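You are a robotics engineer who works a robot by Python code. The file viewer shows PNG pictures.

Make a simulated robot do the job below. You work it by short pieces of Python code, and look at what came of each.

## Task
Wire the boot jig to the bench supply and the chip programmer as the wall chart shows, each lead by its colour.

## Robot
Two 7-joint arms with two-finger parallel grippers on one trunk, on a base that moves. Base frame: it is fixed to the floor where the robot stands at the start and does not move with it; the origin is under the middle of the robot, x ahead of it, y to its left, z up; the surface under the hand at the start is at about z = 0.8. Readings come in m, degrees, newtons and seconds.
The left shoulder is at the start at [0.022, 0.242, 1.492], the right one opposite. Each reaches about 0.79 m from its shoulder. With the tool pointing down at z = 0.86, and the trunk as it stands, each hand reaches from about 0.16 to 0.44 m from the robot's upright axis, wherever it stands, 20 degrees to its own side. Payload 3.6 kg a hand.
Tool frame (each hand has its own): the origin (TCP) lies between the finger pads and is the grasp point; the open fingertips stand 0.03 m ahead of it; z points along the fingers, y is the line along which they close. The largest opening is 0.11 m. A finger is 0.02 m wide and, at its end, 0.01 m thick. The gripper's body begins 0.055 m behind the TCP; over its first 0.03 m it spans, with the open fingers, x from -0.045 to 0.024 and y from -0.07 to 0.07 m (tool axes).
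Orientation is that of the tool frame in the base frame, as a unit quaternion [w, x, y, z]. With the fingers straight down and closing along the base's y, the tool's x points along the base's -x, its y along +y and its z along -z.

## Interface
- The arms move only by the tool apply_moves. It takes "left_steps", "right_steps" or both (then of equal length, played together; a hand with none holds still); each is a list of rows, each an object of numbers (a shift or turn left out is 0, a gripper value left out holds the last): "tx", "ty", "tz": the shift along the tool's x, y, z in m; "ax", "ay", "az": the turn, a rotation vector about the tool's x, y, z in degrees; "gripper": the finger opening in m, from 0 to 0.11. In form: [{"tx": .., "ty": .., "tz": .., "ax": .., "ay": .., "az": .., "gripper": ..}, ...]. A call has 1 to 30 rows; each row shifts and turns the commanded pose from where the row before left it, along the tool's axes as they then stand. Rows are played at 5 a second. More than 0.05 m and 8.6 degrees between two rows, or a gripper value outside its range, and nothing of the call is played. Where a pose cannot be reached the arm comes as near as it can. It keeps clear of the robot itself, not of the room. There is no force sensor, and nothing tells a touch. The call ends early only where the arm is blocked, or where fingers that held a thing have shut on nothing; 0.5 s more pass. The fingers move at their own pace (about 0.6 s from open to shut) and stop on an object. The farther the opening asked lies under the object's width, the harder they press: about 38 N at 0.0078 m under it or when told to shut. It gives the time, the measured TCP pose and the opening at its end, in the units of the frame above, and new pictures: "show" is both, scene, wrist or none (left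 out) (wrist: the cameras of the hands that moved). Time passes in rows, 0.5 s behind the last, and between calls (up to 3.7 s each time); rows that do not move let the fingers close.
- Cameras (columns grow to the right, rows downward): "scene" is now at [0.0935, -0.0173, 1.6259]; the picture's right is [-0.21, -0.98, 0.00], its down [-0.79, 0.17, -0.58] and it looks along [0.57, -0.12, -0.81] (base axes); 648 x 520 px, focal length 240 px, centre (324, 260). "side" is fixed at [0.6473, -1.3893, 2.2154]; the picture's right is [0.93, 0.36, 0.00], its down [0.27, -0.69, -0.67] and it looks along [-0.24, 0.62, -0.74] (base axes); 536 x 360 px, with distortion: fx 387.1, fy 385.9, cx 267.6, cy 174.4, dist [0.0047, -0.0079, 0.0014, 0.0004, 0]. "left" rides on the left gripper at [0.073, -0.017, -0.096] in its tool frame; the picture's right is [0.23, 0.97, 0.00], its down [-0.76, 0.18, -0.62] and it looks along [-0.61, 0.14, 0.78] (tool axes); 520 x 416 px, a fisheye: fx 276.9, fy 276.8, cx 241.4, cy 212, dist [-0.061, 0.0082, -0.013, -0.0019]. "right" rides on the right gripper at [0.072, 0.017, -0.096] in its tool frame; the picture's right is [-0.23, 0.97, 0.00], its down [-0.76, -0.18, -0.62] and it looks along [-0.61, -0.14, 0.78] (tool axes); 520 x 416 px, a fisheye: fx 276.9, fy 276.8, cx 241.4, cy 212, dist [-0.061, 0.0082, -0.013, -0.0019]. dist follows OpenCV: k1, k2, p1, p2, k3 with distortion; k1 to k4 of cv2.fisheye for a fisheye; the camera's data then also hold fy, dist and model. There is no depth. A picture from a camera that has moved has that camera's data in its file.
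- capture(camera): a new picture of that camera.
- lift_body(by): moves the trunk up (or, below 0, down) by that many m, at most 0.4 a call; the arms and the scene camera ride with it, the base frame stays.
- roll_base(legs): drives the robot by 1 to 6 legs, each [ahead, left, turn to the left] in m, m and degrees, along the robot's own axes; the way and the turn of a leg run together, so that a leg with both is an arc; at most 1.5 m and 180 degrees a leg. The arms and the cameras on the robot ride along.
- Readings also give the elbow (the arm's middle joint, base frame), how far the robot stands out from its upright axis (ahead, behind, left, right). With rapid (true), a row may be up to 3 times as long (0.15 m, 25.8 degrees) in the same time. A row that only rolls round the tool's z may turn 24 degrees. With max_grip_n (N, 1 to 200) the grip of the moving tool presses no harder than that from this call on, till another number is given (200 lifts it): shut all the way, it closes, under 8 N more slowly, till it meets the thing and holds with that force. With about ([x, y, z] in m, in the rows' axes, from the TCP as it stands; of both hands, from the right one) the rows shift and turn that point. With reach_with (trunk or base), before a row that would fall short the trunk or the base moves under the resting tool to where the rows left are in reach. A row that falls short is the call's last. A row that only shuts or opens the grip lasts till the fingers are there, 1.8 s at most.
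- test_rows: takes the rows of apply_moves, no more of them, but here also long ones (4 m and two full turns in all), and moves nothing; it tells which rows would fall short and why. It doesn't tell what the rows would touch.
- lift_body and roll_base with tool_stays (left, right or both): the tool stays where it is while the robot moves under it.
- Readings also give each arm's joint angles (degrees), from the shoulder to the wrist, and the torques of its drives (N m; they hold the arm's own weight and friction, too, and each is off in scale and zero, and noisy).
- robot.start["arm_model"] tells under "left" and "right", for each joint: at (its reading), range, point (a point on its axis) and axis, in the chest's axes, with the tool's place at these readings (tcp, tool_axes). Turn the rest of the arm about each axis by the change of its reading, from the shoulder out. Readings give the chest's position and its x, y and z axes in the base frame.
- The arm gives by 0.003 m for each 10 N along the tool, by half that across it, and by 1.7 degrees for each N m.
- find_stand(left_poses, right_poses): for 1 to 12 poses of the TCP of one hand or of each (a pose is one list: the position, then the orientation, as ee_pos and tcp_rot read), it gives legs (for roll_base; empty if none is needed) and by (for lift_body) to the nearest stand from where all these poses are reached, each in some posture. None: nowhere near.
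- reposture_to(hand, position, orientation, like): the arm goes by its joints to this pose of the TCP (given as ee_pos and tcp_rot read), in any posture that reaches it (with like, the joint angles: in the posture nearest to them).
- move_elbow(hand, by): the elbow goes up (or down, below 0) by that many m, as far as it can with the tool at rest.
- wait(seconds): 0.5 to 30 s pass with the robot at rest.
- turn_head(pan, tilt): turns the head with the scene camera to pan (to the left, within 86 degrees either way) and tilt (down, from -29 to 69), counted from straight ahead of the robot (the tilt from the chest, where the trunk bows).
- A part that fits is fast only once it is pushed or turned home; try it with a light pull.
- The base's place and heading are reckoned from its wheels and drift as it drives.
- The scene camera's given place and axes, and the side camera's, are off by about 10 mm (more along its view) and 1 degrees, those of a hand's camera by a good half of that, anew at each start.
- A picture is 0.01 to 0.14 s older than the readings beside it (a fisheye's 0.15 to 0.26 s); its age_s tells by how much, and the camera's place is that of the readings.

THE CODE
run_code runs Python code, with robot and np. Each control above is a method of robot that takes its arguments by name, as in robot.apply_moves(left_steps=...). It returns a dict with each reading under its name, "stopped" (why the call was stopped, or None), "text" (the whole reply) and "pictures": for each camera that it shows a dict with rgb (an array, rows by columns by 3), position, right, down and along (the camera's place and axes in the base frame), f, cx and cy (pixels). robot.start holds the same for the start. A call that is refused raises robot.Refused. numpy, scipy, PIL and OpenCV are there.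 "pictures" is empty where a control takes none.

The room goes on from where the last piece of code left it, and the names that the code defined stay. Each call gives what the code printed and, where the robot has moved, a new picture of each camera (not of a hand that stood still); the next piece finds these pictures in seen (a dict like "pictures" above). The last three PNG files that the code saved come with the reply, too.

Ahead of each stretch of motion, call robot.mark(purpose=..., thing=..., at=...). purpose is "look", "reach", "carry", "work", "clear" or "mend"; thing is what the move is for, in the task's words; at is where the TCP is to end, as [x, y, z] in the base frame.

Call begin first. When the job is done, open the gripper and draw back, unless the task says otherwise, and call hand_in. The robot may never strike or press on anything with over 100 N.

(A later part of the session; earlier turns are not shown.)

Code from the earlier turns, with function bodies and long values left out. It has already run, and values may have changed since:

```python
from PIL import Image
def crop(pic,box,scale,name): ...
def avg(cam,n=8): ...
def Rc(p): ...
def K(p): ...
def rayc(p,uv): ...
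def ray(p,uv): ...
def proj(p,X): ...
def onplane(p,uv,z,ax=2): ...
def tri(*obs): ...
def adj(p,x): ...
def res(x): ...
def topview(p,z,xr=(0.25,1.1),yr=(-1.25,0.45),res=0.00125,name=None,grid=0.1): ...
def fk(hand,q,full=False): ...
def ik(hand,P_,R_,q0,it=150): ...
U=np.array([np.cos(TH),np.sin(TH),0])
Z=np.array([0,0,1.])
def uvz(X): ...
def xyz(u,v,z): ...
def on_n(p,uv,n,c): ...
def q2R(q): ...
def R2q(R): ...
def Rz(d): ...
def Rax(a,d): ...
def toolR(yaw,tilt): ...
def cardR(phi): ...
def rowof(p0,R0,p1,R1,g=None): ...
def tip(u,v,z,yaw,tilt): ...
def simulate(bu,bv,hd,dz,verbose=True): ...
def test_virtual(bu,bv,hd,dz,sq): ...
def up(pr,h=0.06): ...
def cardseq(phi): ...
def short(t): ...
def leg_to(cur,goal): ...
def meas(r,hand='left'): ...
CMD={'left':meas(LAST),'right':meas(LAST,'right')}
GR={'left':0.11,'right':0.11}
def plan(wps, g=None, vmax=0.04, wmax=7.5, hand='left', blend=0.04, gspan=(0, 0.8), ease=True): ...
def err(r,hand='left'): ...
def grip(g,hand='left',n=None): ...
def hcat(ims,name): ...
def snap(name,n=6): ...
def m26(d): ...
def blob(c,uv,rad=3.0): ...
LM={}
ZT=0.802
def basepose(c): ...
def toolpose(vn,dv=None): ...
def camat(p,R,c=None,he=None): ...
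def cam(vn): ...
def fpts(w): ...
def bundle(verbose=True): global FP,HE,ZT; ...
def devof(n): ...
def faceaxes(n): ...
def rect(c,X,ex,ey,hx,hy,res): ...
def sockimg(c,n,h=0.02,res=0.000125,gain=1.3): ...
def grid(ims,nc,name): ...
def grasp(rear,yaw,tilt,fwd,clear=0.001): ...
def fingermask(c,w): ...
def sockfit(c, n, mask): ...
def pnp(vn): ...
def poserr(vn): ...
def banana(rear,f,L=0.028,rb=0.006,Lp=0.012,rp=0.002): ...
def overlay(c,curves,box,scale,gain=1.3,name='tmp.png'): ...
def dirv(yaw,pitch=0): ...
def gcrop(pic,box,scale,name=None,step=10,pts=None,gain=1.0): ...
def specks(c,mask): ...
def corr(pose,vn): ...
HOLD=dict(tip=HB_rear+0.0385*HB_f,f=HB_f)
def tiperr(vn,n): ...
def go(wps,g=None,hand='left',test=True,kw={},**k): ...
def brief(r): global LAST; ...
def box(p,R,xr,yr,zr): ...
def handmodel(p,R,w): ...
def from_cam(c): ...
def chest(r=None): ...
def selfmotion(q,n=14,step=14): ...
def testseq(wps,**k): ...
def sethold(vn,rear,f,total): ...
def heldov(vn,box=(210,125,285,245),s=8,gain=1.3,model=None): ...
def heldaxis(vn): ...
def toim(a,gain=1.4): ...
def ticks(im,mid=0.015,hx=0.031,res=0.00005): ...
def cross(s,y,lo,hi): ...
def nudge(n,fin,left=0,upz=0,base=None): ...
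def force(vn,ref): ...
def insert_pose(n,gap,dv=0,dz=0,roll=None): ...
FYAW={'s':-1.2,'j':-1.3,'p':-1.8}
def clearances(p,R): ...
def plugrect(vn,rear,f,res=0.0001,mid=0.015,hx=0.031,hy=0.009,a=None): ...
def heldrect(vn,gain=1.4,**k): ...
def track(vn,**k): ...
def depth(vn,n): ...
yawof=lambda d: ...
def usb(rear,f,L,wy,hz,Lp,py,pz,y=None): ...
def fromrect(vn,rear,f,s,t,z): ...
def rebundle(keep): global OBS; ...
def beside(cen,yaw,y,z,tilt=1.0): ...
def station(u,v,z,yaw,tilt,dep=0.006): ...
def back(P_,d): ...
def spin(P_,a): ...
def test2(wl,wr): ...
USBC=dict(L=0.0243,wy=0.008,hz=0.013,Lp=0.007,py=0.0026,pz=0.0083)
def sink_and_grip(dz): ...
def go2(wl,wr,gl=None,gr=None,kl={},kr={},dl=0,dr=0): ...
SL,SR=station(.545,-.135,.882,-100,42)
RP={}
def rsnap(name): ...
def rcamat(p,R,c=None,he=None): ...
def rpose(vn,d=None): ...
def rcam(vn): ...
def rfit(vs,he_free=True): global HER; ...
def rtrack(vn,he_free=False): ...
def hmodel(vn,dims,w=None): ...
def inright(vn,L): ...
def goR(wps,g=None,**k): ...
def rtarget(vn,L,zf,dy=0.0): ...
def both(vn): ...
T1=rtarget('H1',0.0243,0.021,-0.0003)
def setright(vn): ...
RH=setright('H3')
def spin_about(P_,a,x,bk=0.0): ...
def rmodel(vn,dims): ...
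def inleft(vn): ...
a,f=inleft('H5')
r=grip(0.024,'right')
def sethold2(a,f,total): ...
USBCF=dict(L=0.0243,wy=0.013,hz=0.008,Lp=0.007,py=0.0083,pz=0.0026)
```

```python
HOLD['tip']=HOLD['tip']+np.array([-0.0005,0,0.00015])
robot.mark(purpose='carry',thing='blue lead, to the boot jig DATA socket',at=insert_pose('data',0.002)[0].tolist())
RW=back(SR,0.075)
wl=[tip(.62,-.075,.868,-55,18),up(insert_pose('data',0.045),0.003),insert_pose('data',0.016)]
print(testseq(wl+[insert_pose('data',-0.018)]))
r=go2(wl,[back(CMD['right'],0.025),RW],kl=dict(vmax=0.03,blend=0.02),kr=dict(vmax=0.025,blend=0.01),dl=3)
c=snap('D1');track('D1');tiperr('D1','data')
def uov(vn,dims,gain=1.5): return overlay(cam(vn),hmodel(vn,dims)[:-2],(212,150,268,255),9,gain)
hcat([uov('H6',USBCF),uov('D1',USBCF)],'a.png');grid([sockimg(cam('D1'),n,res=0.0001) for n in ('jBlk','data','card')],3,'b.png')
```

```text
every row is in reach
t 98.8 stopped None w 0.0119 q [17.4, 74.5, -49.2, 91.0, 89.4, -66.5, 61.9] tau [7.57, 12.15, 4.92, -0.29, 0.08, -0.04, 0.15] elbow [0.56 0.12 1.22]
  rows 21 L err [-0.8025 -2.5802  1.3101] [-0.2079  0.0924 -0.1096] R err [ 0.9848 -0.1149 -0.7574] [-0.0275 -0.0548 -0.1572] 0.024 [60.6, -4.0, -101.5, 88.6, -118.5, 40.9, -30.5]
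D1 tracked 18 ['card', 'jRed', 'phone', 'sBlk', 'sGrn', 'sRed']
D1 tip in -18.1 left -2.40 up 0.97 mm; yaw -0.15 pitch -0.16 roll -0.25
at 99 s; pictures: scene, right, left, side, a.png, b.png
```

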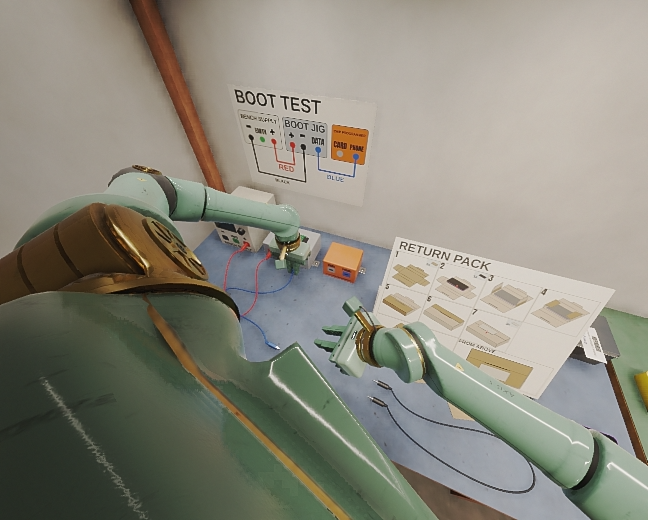

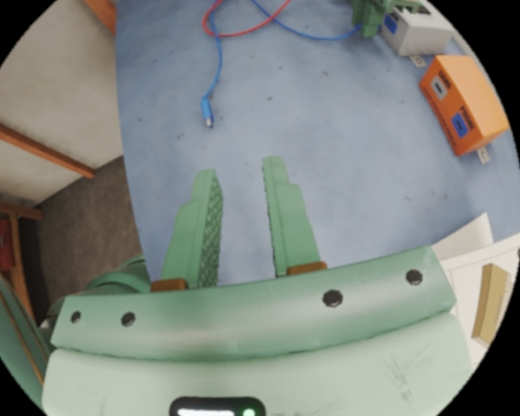

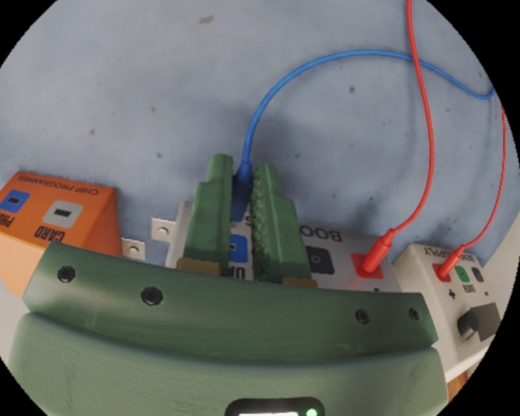

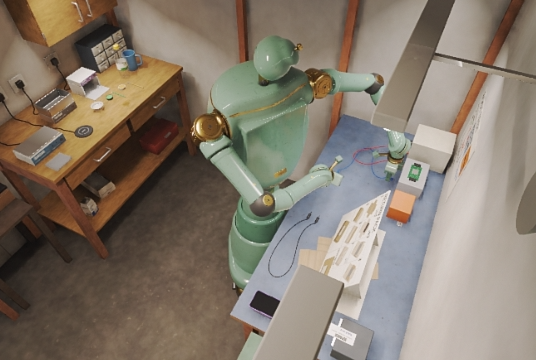

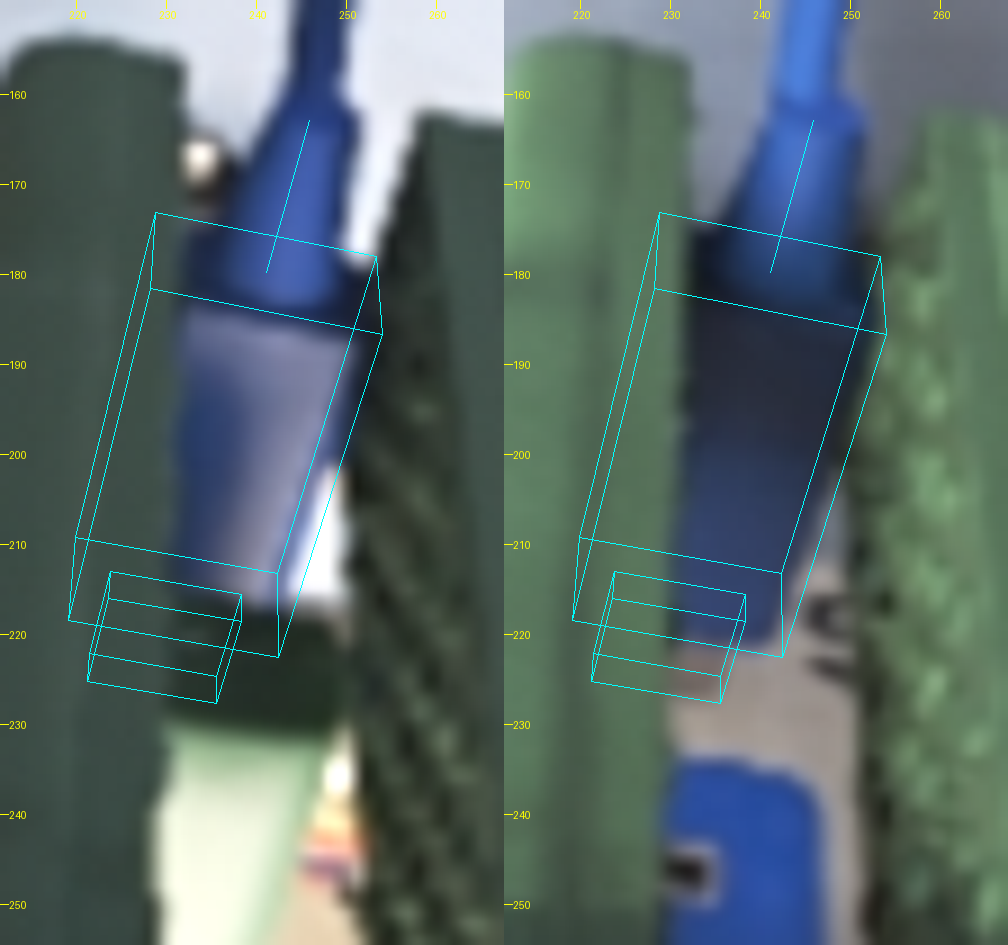

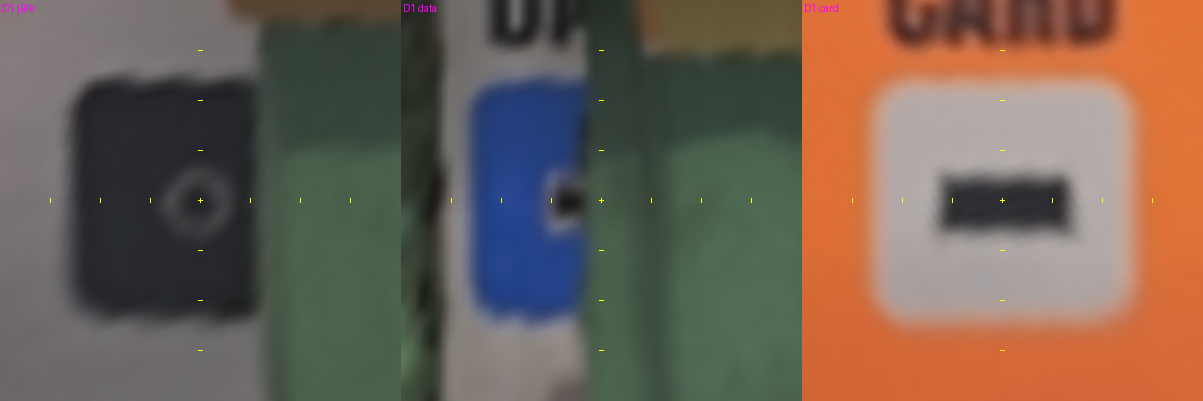

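```python
r=go([corr(insert_pose('data',0.008),'D1'),corr(insert_pose('data',0.0035),'D1')],vmax=0.008,blend=0.003);c=snap('D2');track('D2');tiperr('D2','data')
hcat([uov('D1',USBCF),uov('D2',USBCF),gcrop(c,(212,150,268,255),9,gain=1.8)],'a.png');grid([sockimg(cam('D2'),n,res=0.0001) for n in ('jBlk','data','card')],3,'b.png')
```

```text
t 100.1 stopped None w 0.0119 q [18.9, 72.9, -48.7, 87.5, 90.2, -67.5, 59.4] tau [7.6, 11.7, 5.29, 0.06, 0.26, -0.14, 0.21] elbow [0.56 0.12 1.21]
  rows 4 tcp uvz [ 0.7595 -0.0215  0.8624] err mm/deg [-1.987  -0.1172  1.0616] [-0.3216 -0.1972 -0.2554]
D2 tracked 18 ['card', 'jRed', 'sBlk', 'sGrn', 'sRed']
D2 tip in -2.9 left 0.63 up -0.15 mm; yaw -0.19 pitch 0.38 roll -0.11
at 100 s; pictures: scene, left, side, a.png, b.png
```

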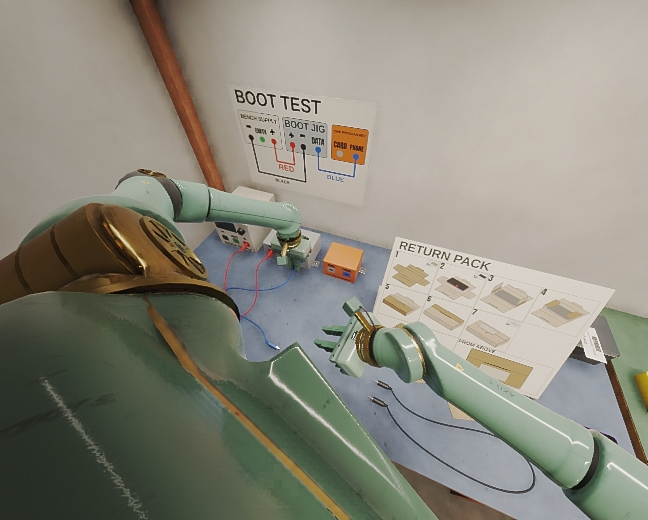

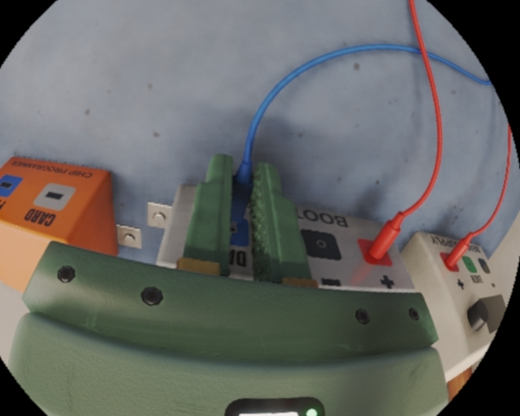

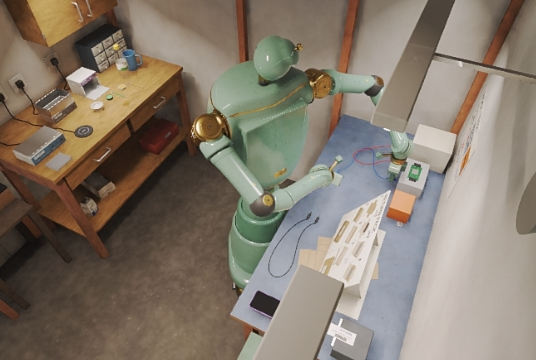

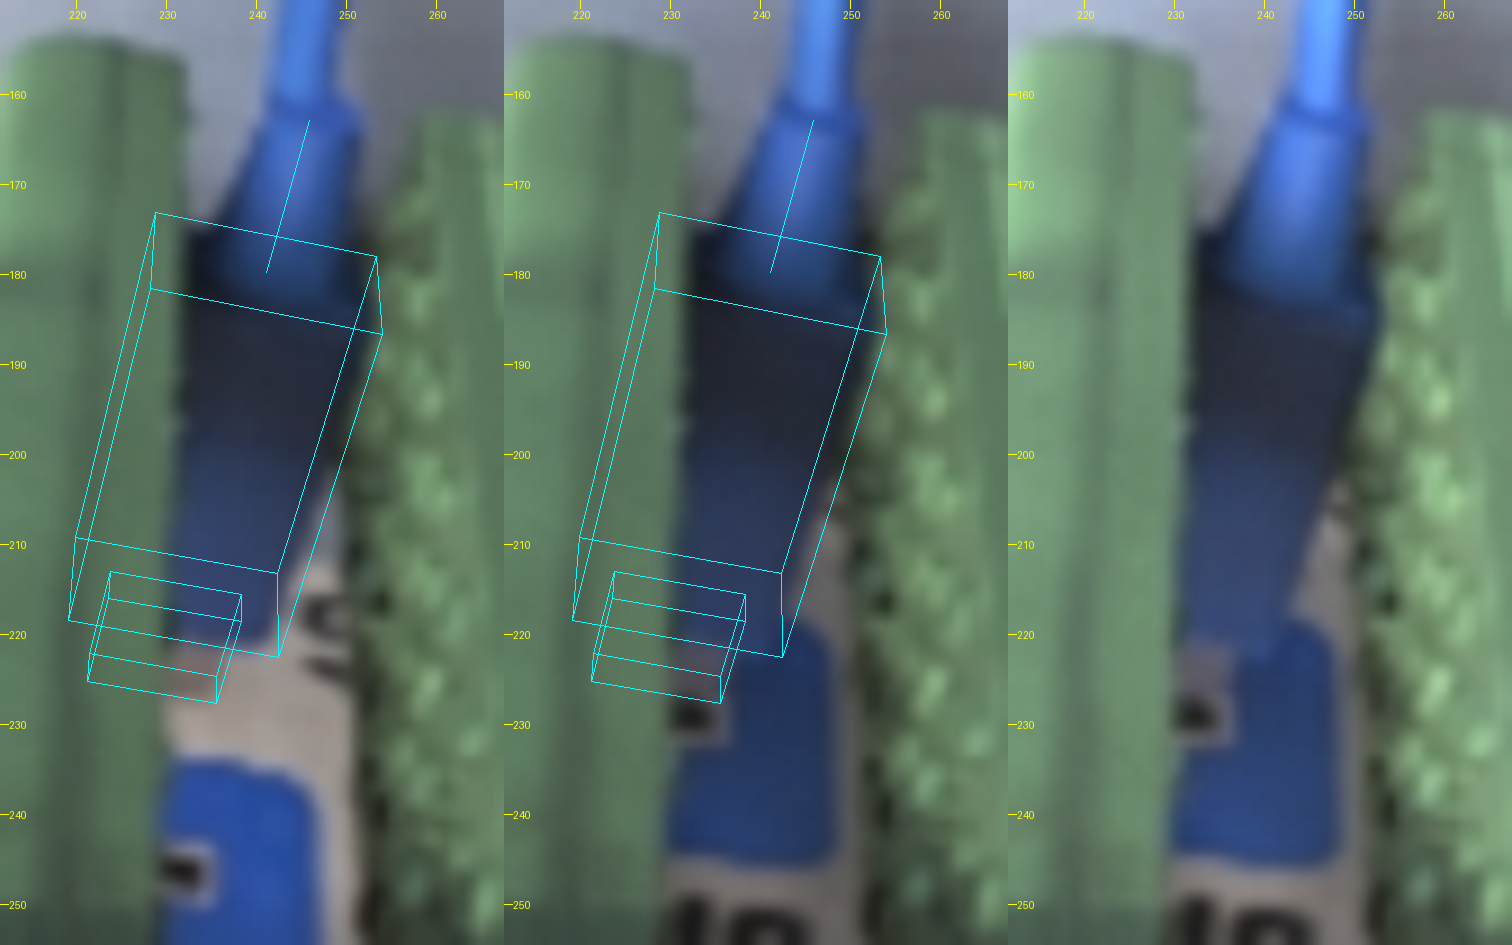

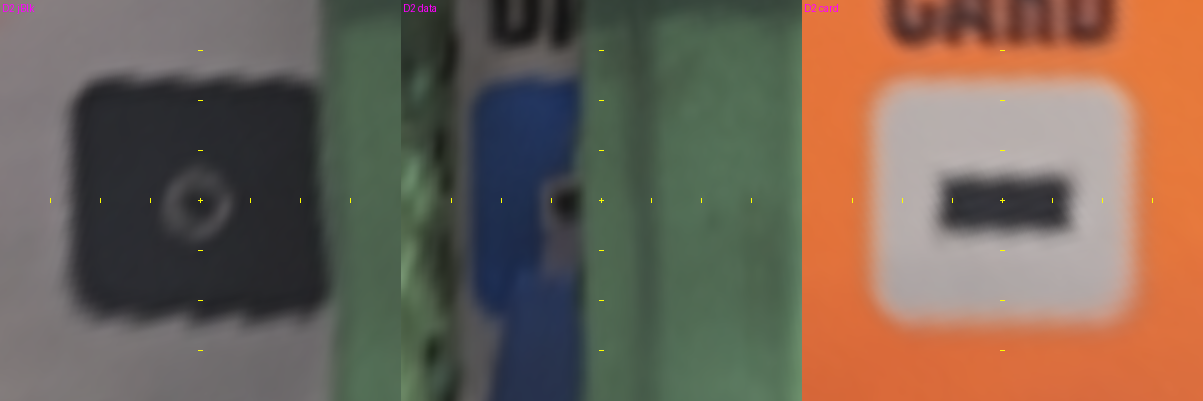

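```python
robot.mark(purpose='work',thing='blue lead, into the boot jig DATA socket',at=insert_pose('data',-0.007)[0].tolist())
r=go([nudge('data',1.2,-0.6,0),nudge('data',8,-0.6,0)],vmax=0.003,blend=0.0005);c=snap('D3');track('D3');tiperr('D3','data');force('D3','D2')
hcat([uov('D2',USBCF),uov('D3',USBCF),gcrop(c,(212,150,268,255),9,gain=2.2)],'a.png')
```

```text
t 101.4 stopped None w 0.0119 q [20.1, 71.8, -48.5, 85.5, 91.3, -69.2, 58.3] tau [11.89, 12.18, 8.14, -1.19, -0.51, 0.55, 0.24] elbow [0.56 0.11 1.21]
  rows 5 tcp uvz [ 0.7643 -0.0229  0.8628] err mm/deg [-5.1348 -0.7278  1.4616] [-0.3403  0.3757 -0.2543]
D3 tracked 17 ['card', 'jRed', 'sBlk', 'sGrn', 'sRed']
D3 tip in 2.0 left 0.12 up -0.08 mm; yaw -0.13 pitch -0.14 roll -0.08
  push N (u,v,z) [ 7.4 -0.6  0.6] lag mm [-2.9  0.1  0.3]
at 101 s; pictures: scene, left, side, a.png
```

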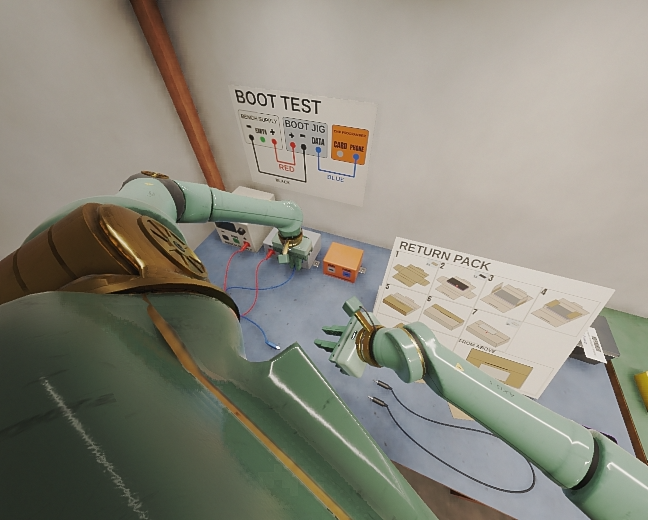

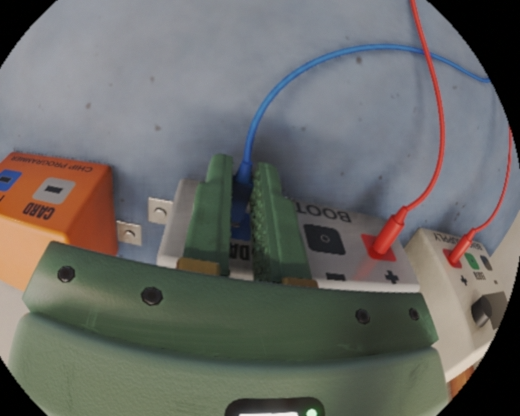

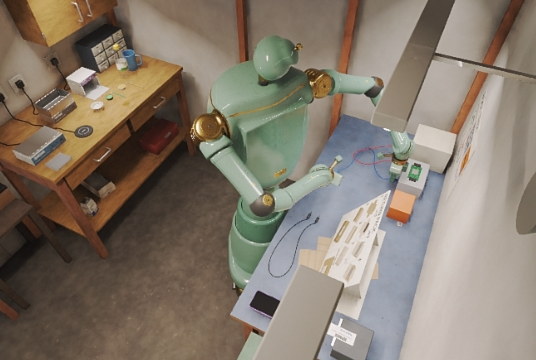

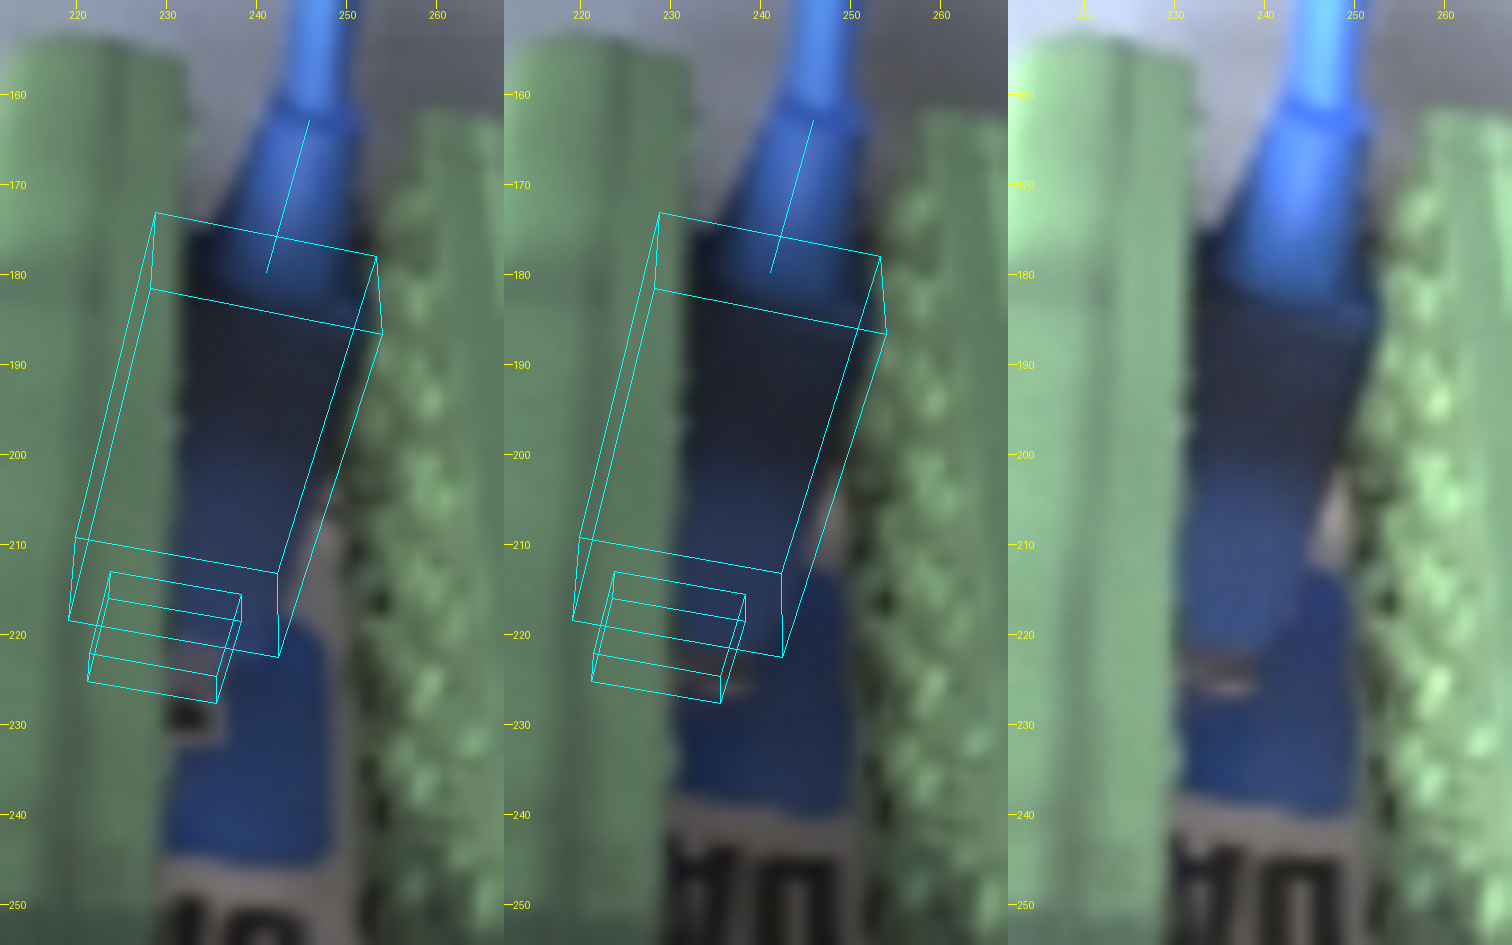

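```python
r=go([nudge('data',4)],vmax=0.004);c=snap('D4');track('D4');tiperr('D4','data');force('D4','D2')
if depth('D4','data')>3.5:
    r=go([nudge('data',7-depth('D4','data')+3.5)],vmax=0.004);c=snap('D5');track('D5');tiperr('D5','data');force('D5','D2')
hcat([uov('D3',USBCF),uov(c['name'],USBCF),gcrop(c,(212,150,268,255),9,gain=2.2)],'a.png')
```

```text
t 102.2 stopped None w 0.0119 q [20.6, 71.3, -48.4, 84.6, 91.5, -69.8, 57.9] tau [12.12, 11.56, 7.83, -1.2, -0.5, 0.63, 0.17] elbow [0.56 0.11 1.21]
  rows 3 tcp uvz [ 0.7683 -0.0242  0.8627] err mm/deg [-5.211  -1.9066  1.3616] [-0.3403  0.3757 -0.2543]
D4 tracked 19 ['card', 'jRed', 'sBlk', 'sGrn', 'sRed']
D4 tip in 5.0 left 0.16 up -0.06 mm; yaw -0.15 pitch -0.16 roll -0.08
  push N (u,v,z) [ 7.8 -1.  -0.7] lag mm [-3.9  0.2  0.4]
t 102.9 stopped None w 0.0119 q [21.2, 70.6, -48.4, 83.5, 92.3, -70.9, 57.2] tau [15.25, 13.84, 10.68, -3.3, -1.64, 1.46, 0.09] elbow [0.56 0.11 1.2 ]
  rows 3 tcp uvz [ 0.7688 -0.0242  0.8629] err mm/deg [-10.2111  -1.8386   1.5616] [-0.2401  0.838  -0.3673]
D5 tracked 18 ['card', 'jRed', 'sBlk', 'sGrn', 'sRed']
D5 tip in 6.3 left 0.03 up -0.16 mm; yaw -0.25 pitch -0.59 roll -0.03
  push N (u,v,z) [17.3 -0.1 -1.9] lag mm [-8.   0.2  0.5]
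at 103 s; pictures: scene, left, side, a.png
```

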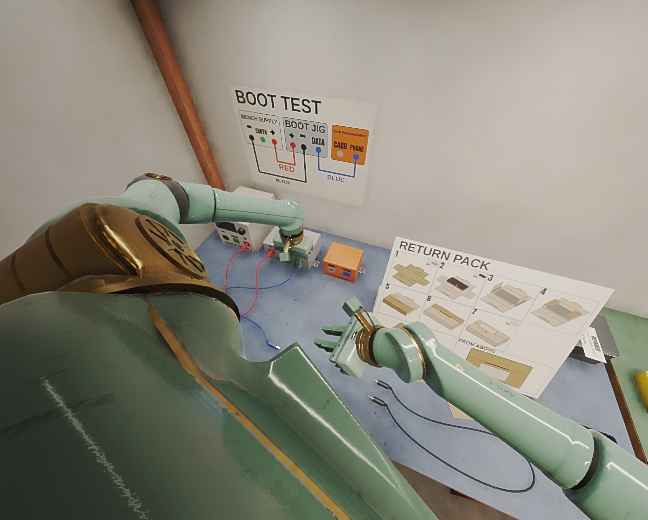

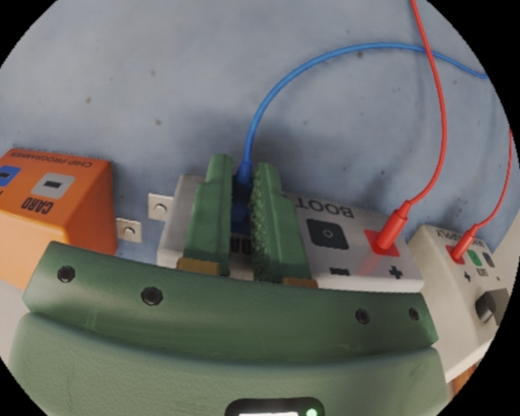

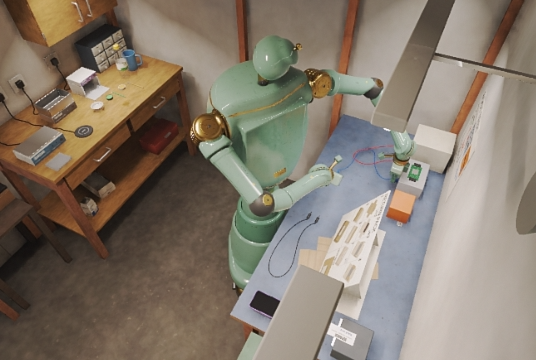

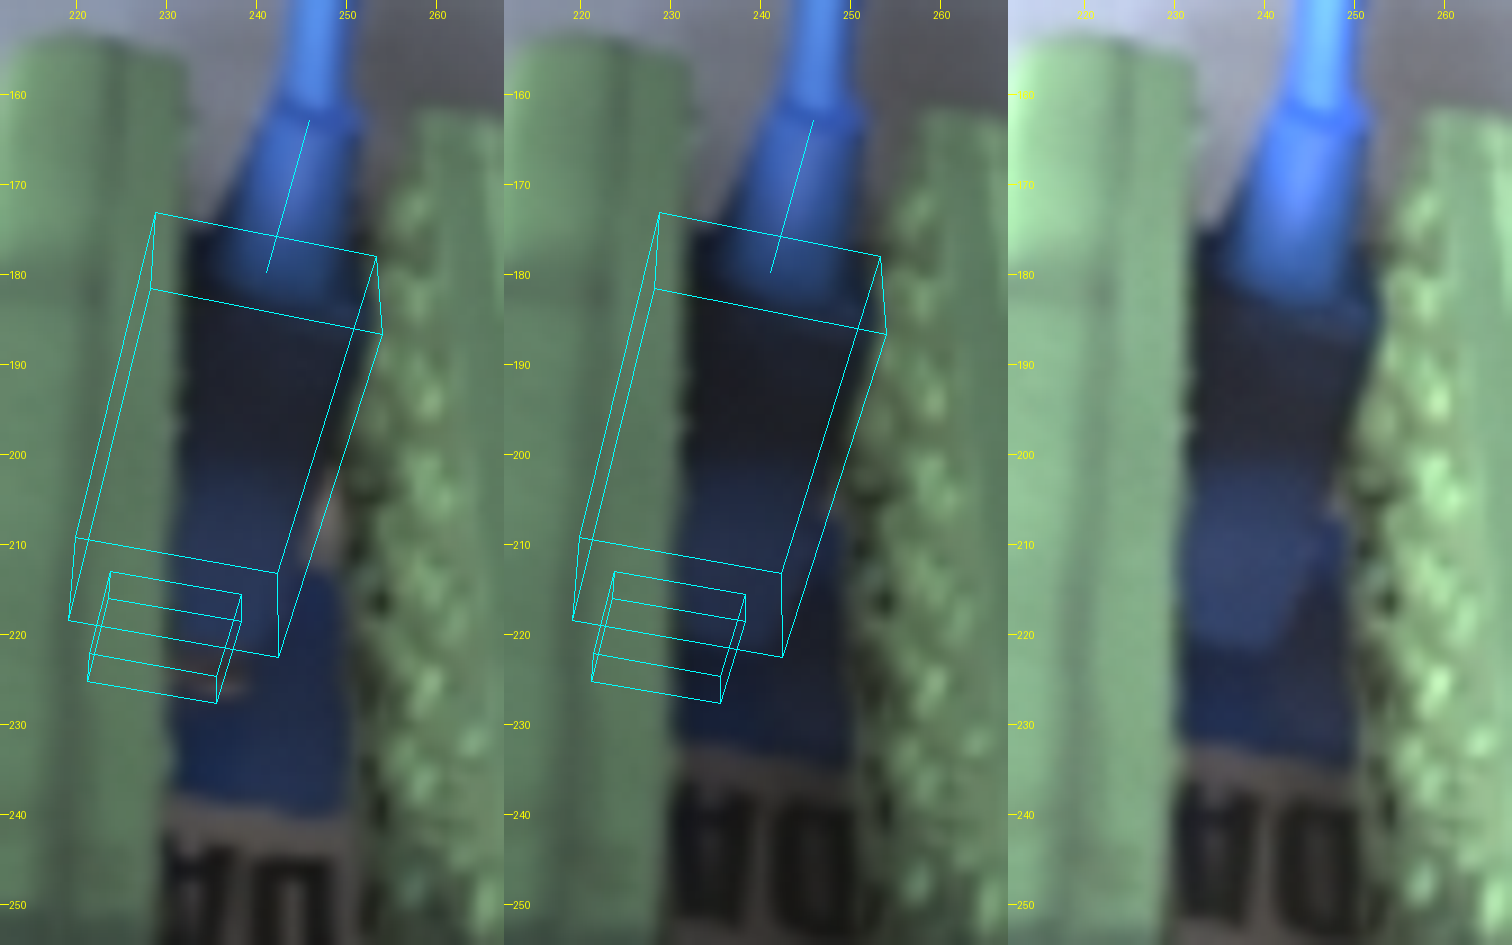

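```python
r=go([nudge('data',2.5)],vmax=0.004);c=snap('D6');track('D6');tiperr('D6','data');force('D6','D2')
lag=(poserr('D6')[0]-poserr('D2')[0])@dirv(FYAW['j'])*1e3
r=go([nudge('data',lag-2.5)],vmax=0.005);c=snap('D7');track('D7');tiperr('D7','data');force('D7','D2')
rsnap('D7');rtrack('D7')
USBA=dict(L=0.0243,wy=0.009,hz=0.0155,Lp=0.0115,py=0.0045,pz=0.012)
XA=onplane(cam('C2'),[(165.2,138.8),(159,180.3)],ZT+0.0155);rearU=XA[0]-0.00775*Z;yU=yawof(XA[1]-XA[0])
hcat([overlay(rcam('D7'),usb(rearU,dirv(yU),**USBA),(185,80,235,140),12,1.1),gcrop(rcam('D7'),(185,80,235,140),12,gain=1.1)],'a.png')
```

```text
t 103.5 stopped None w 0.0119 q [21.5, 70.4, -48.4, 83.0, 92.7, -71.4, 56.9] tau [18.01, 14.0, 12.29, -3.47, -2.24, 2.14, 0.16] elbow [0.56 0.11 1.2 ]
  rows 2 tcp uvz [ 0.7686 -0.0237  0.8624] err mm/deg [-12.8528  -1.2922   1.0616] [-0.2482  1.067  -0.2524]
D6 tracked 19 ['card', 'jRed', 'sBlk', 'sGrn', 'sRed']
D6 tip in 6.4 left -0.02 up -0.20 mm; yaw -0.25 pitch -0.87 roll -0.02
  push N (u,v,z) [23.  -1.  -2.8] lag mm [-10.3   0.2   0.6]
t 104.7 stopped None w 0.0119 q [20.0, 71.8, -48.3, 85.4, 90.9, -68.7, 58.1] tau [7.55, 12.45, 5.09, -0.09, 0.15, -0.32, 0.13] elbow [0.56 0.12 1.21]
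  rows 5 tcp uvz [ 0.7674 -0.0235  0.862 ] err mm/deg [-1.3169 -1.3853  0.6616] [-0.5545 -0.0901 -0.2564]
D7 tracked 22 ['card', 'jRed', 'sBlk', 'sGrn', 'sRed']
D7 tip in 6.2 left -0.02 up 0.07 mm; yaw -0.12 pitch 0.23 roll -0.14
  push N (u,v,z) [-0.4  1.   0.8] lag mm [ 1.9 -0.1  0.3]
R D7 11 [0.2 0.1 0.2 0.3 0.3 0.2 0.1 0.4 0.4 0.4 0.2] [-1.2 -0.7 -0. ] [-0.04 -0.01 -0.19]
at 105 s; pictures: scene, side, a.png
```

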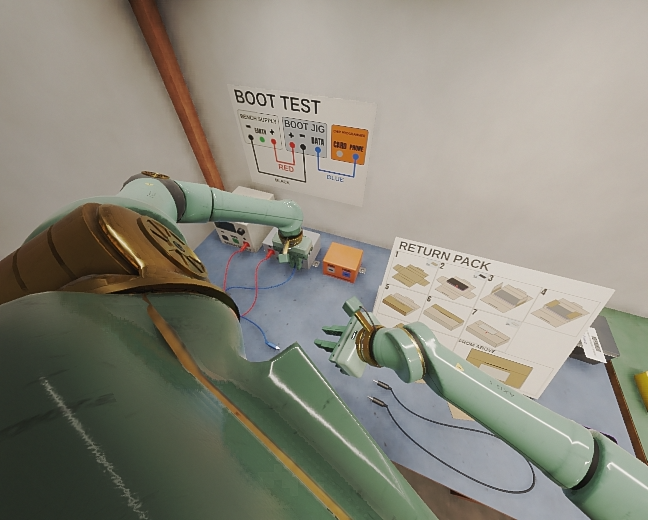

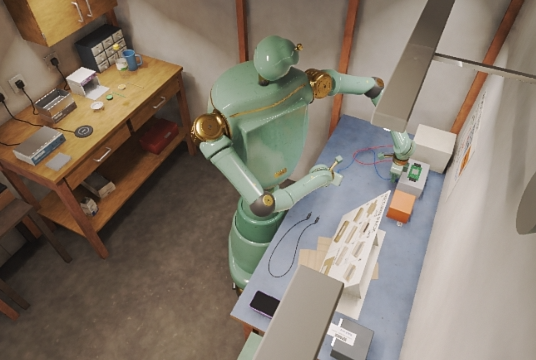

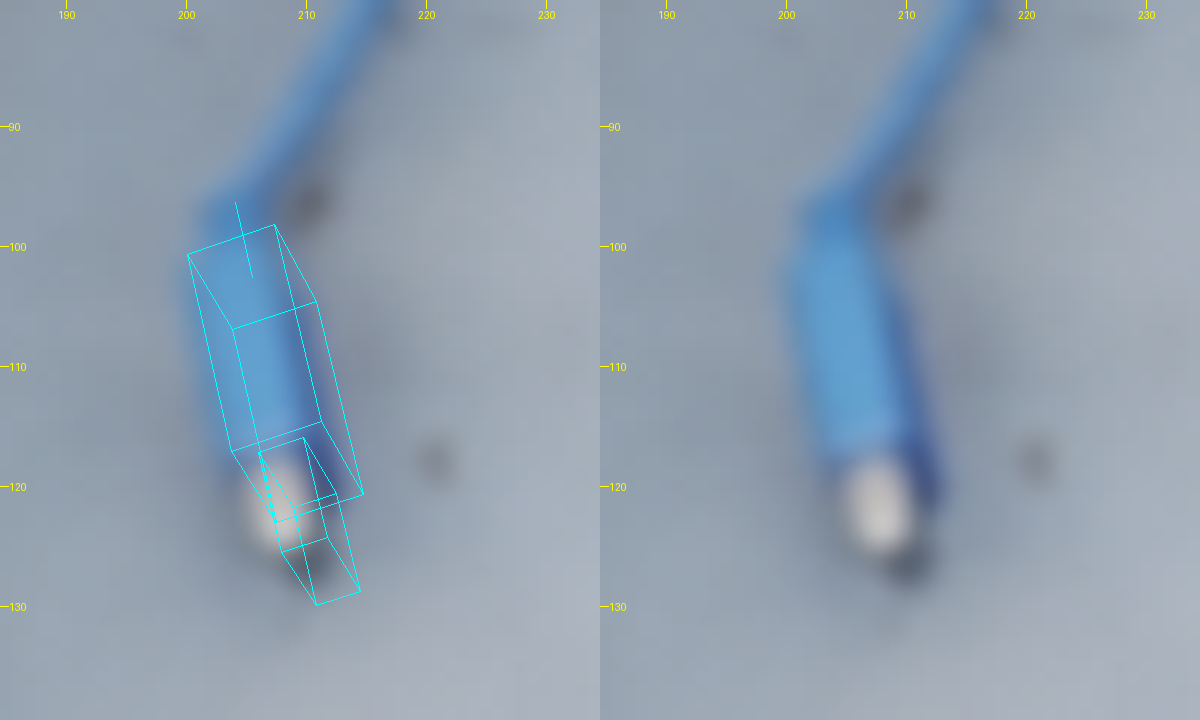

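```python
r=go([nudge('data',-1.4)],vmax=0.005);c=snap('D8');track('D8');tiperr('D8','data');force('D8','D2')
assert depth('D8','data')>5.9
out=(CMD['left'][0]+0.025*Z-0.01*U,CMD['left'][1])
robot.mark(purpose='clear',thing='blue lead, small plug',at=out[0].tolist())
r=grip(0.024);c=snap('D9');track('D9')
rearU=rearU-0.001*U;yU-=1.5
gU=grasp(rearU,yU,1,0.002,0.0012)
robot.mark(purpose='reach',thing='blue lead, large plug',at=gU[0].tolist())
r=go([out,tip(.60,-.02,.865,-65,1),up(gU,0.04),up(gU,0.021)],blend=0.025);c=snap('U1');track('U1');print(uvz(toolpose('U1')[0]-gU[0])*1e3)
nj=dirv(FYAW['j'])
hcat([overlay(cam('D9'),usb(LM['data']-0.0243*nj,nj,**USBCF),(210,140,270,240),7,2),overlay(cam('U1'),usb(rearU,dirv(yU),**USBA),(210,120,270,220),7,1.2),gcrop(c,(210,120,270,220),7,gain=1.2)],'a.png')
```

```text
t 105.1 stopped None w 0.0119 q [19.8, 71.9, -48.3, 85.6, 90.5, -68.5, 58.3] tau [6.22, 11.64, 3.56, 0.8, 0.72, -0.62, 0.2] elbow [0.56 0.12 1.21]
  rows 1 tcp uvz [ 0.7673 -0.0235  0.8619] err mm/deg [-0.0169 -1.4256  0.5616] [-0.4287 -0.4301 -0.2564]
D8 tracked 22 ['card', 'jRed', 'sBlk', 'sGrn', 'sRed']
D8 tip in 6.1 left -0.02 up 0.09 mm; yaw -0.20 pitch 0.48 roll -0.17
  push N (u,v,z) [-4.6  0.5  1.1] lag mm [ 3.1 -0.1  0.2]
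t 106.0 stopped None w 0.024 q [19.8, 72.0, -48.4, 85.7, 91.2, -68.7, 58.1] tau [8.64, 11.02, 4.96, -0.79, 0.17, -0.16, 0.23] elbow [0.56 0.11 1.21]
  err [-1.1414 -0.0165  1.4616] [-0.5583  0.0245 -0.2562]
D9 tracked 17 ['card', 'jRed', 'sBlk', 'sGrn', 'sRed']
t 109.7 stopped None w 0.024 q [-2.7, 83.3, -63.9, 128.6, 41.5, -55.5, 16.6] tau [3.48, 9.58, 1.53, 2.07, 0.22, -0.1, 0.22] elbow [0.53 0.15 1.25]
  rows 16 tcp uvz [ 0.5142 -0.0515  0.8524] err mm/deg [-1.0048  1.6038  0.5829] [-0.4649 -0.0946 -0.2053]
U1 tracked 21 ['card', 'phone']
[-0.9677  0.9624 22.0529]
at 110 s; pictures: scene, left, side, a.png
```

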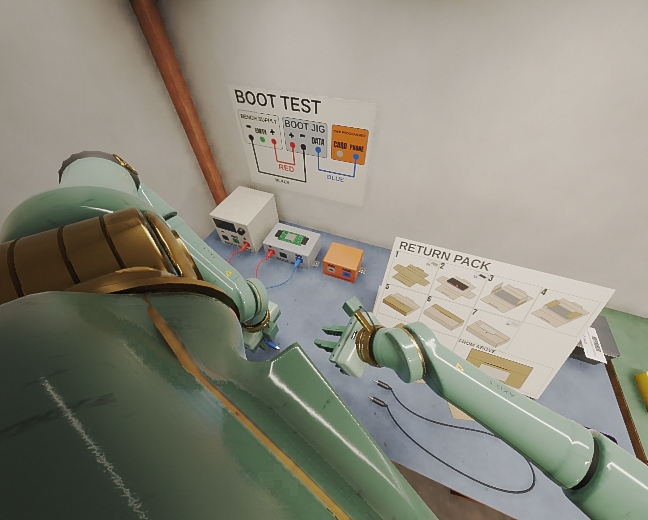

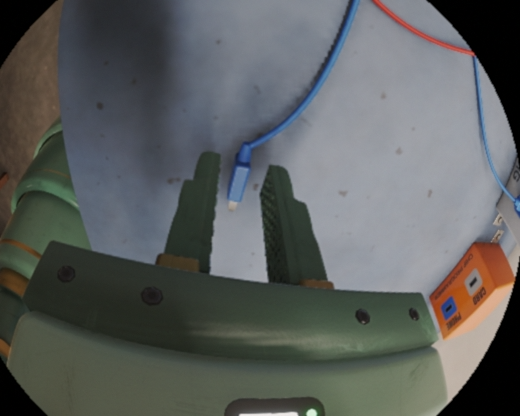

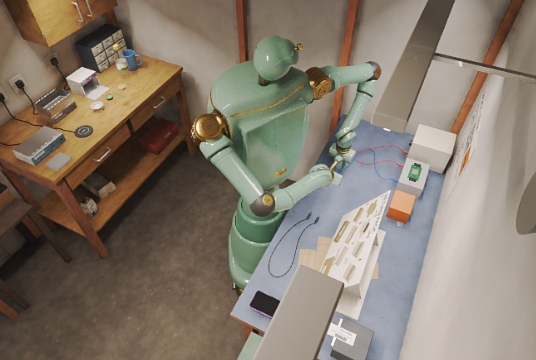

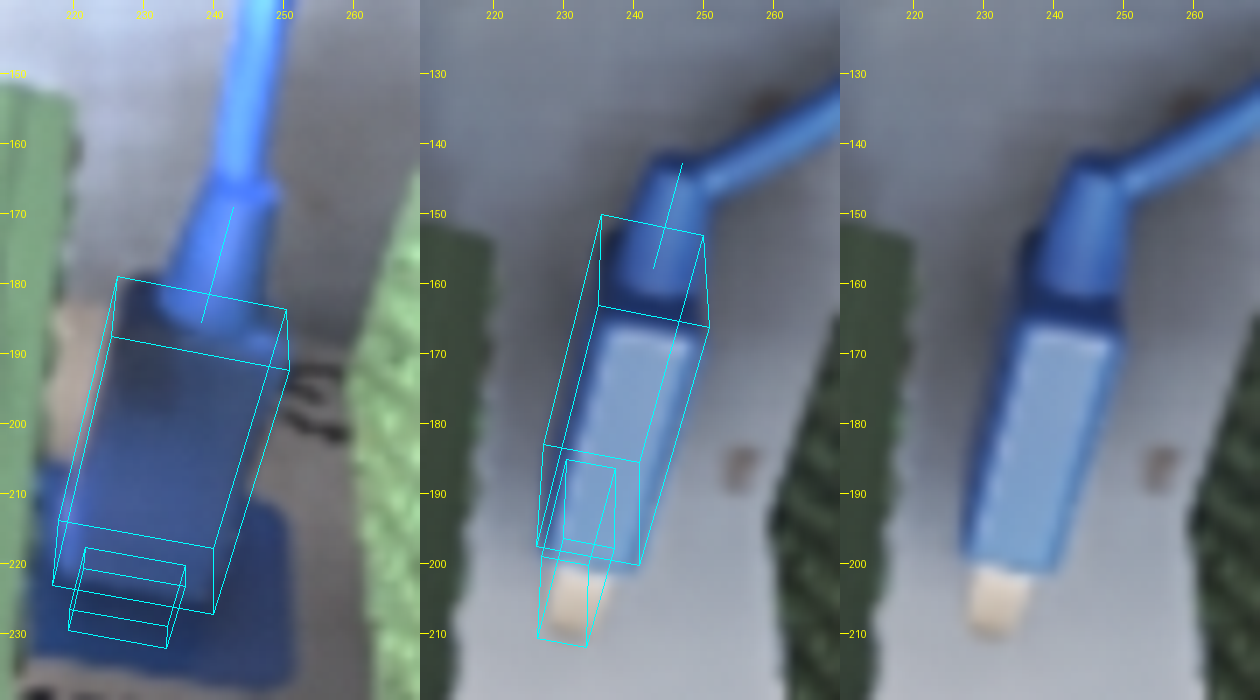

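```python
import inspect
print(CMD, GR)
print(uvz(rearU), yU, uvz(gU[0]))
```

```text
{'left': (array([ 0.5088, -0.0969,  0.8518]), array([[ 0.1976,  0.9803, -0.0034],
       [ 0.9801, -0.1977, -0.0171],
       [-0.0175,  0.    , -0.9998]])), 'right': (array([ 0.5089, -0.2658,  0.961 ]), array([[ 0.1721,  0.9664,  0.1911],
       [ 0.6466, -0.2571,  0.7182],
       [ 0.7431, -0.    , -0.6691]]))} {'left': 0.024, 'right': 0.024}
[ 0.5153 -0.0516  0.8072] -96.50003626197767 [ 0.5152 -0.0531  0.8308]
at 110 s; pictures: none, as the robot has not moved
```

```python
c=cam('U1')
m=usb(rearU,dirv(yU),**USBA)
uv=proj(c,rearU+0.015*dirv(yU))[0];print(uv)
b=(int(uv[0]-45),int(uv[1]-55),int(uv[0]+45),int(uv[1]+55))
hcat([overlay(c,m,b,7,1.4),gcrop(c,b,7,None,10,None,1.4)],'a.png')
s=avg('scene',4);Image.fromarray(s['rgb']).resize((1296,1040),Image.BICUBIC).save('b.png')
s2=avg('side',4);Image.fromarray(s2['rgb']).resize((1340,900),Image.BICUBIC).save('c.png')
```

```text
[237.0703 179.0968]
at 110 s; pictures: a.png, b.png, c.png
```

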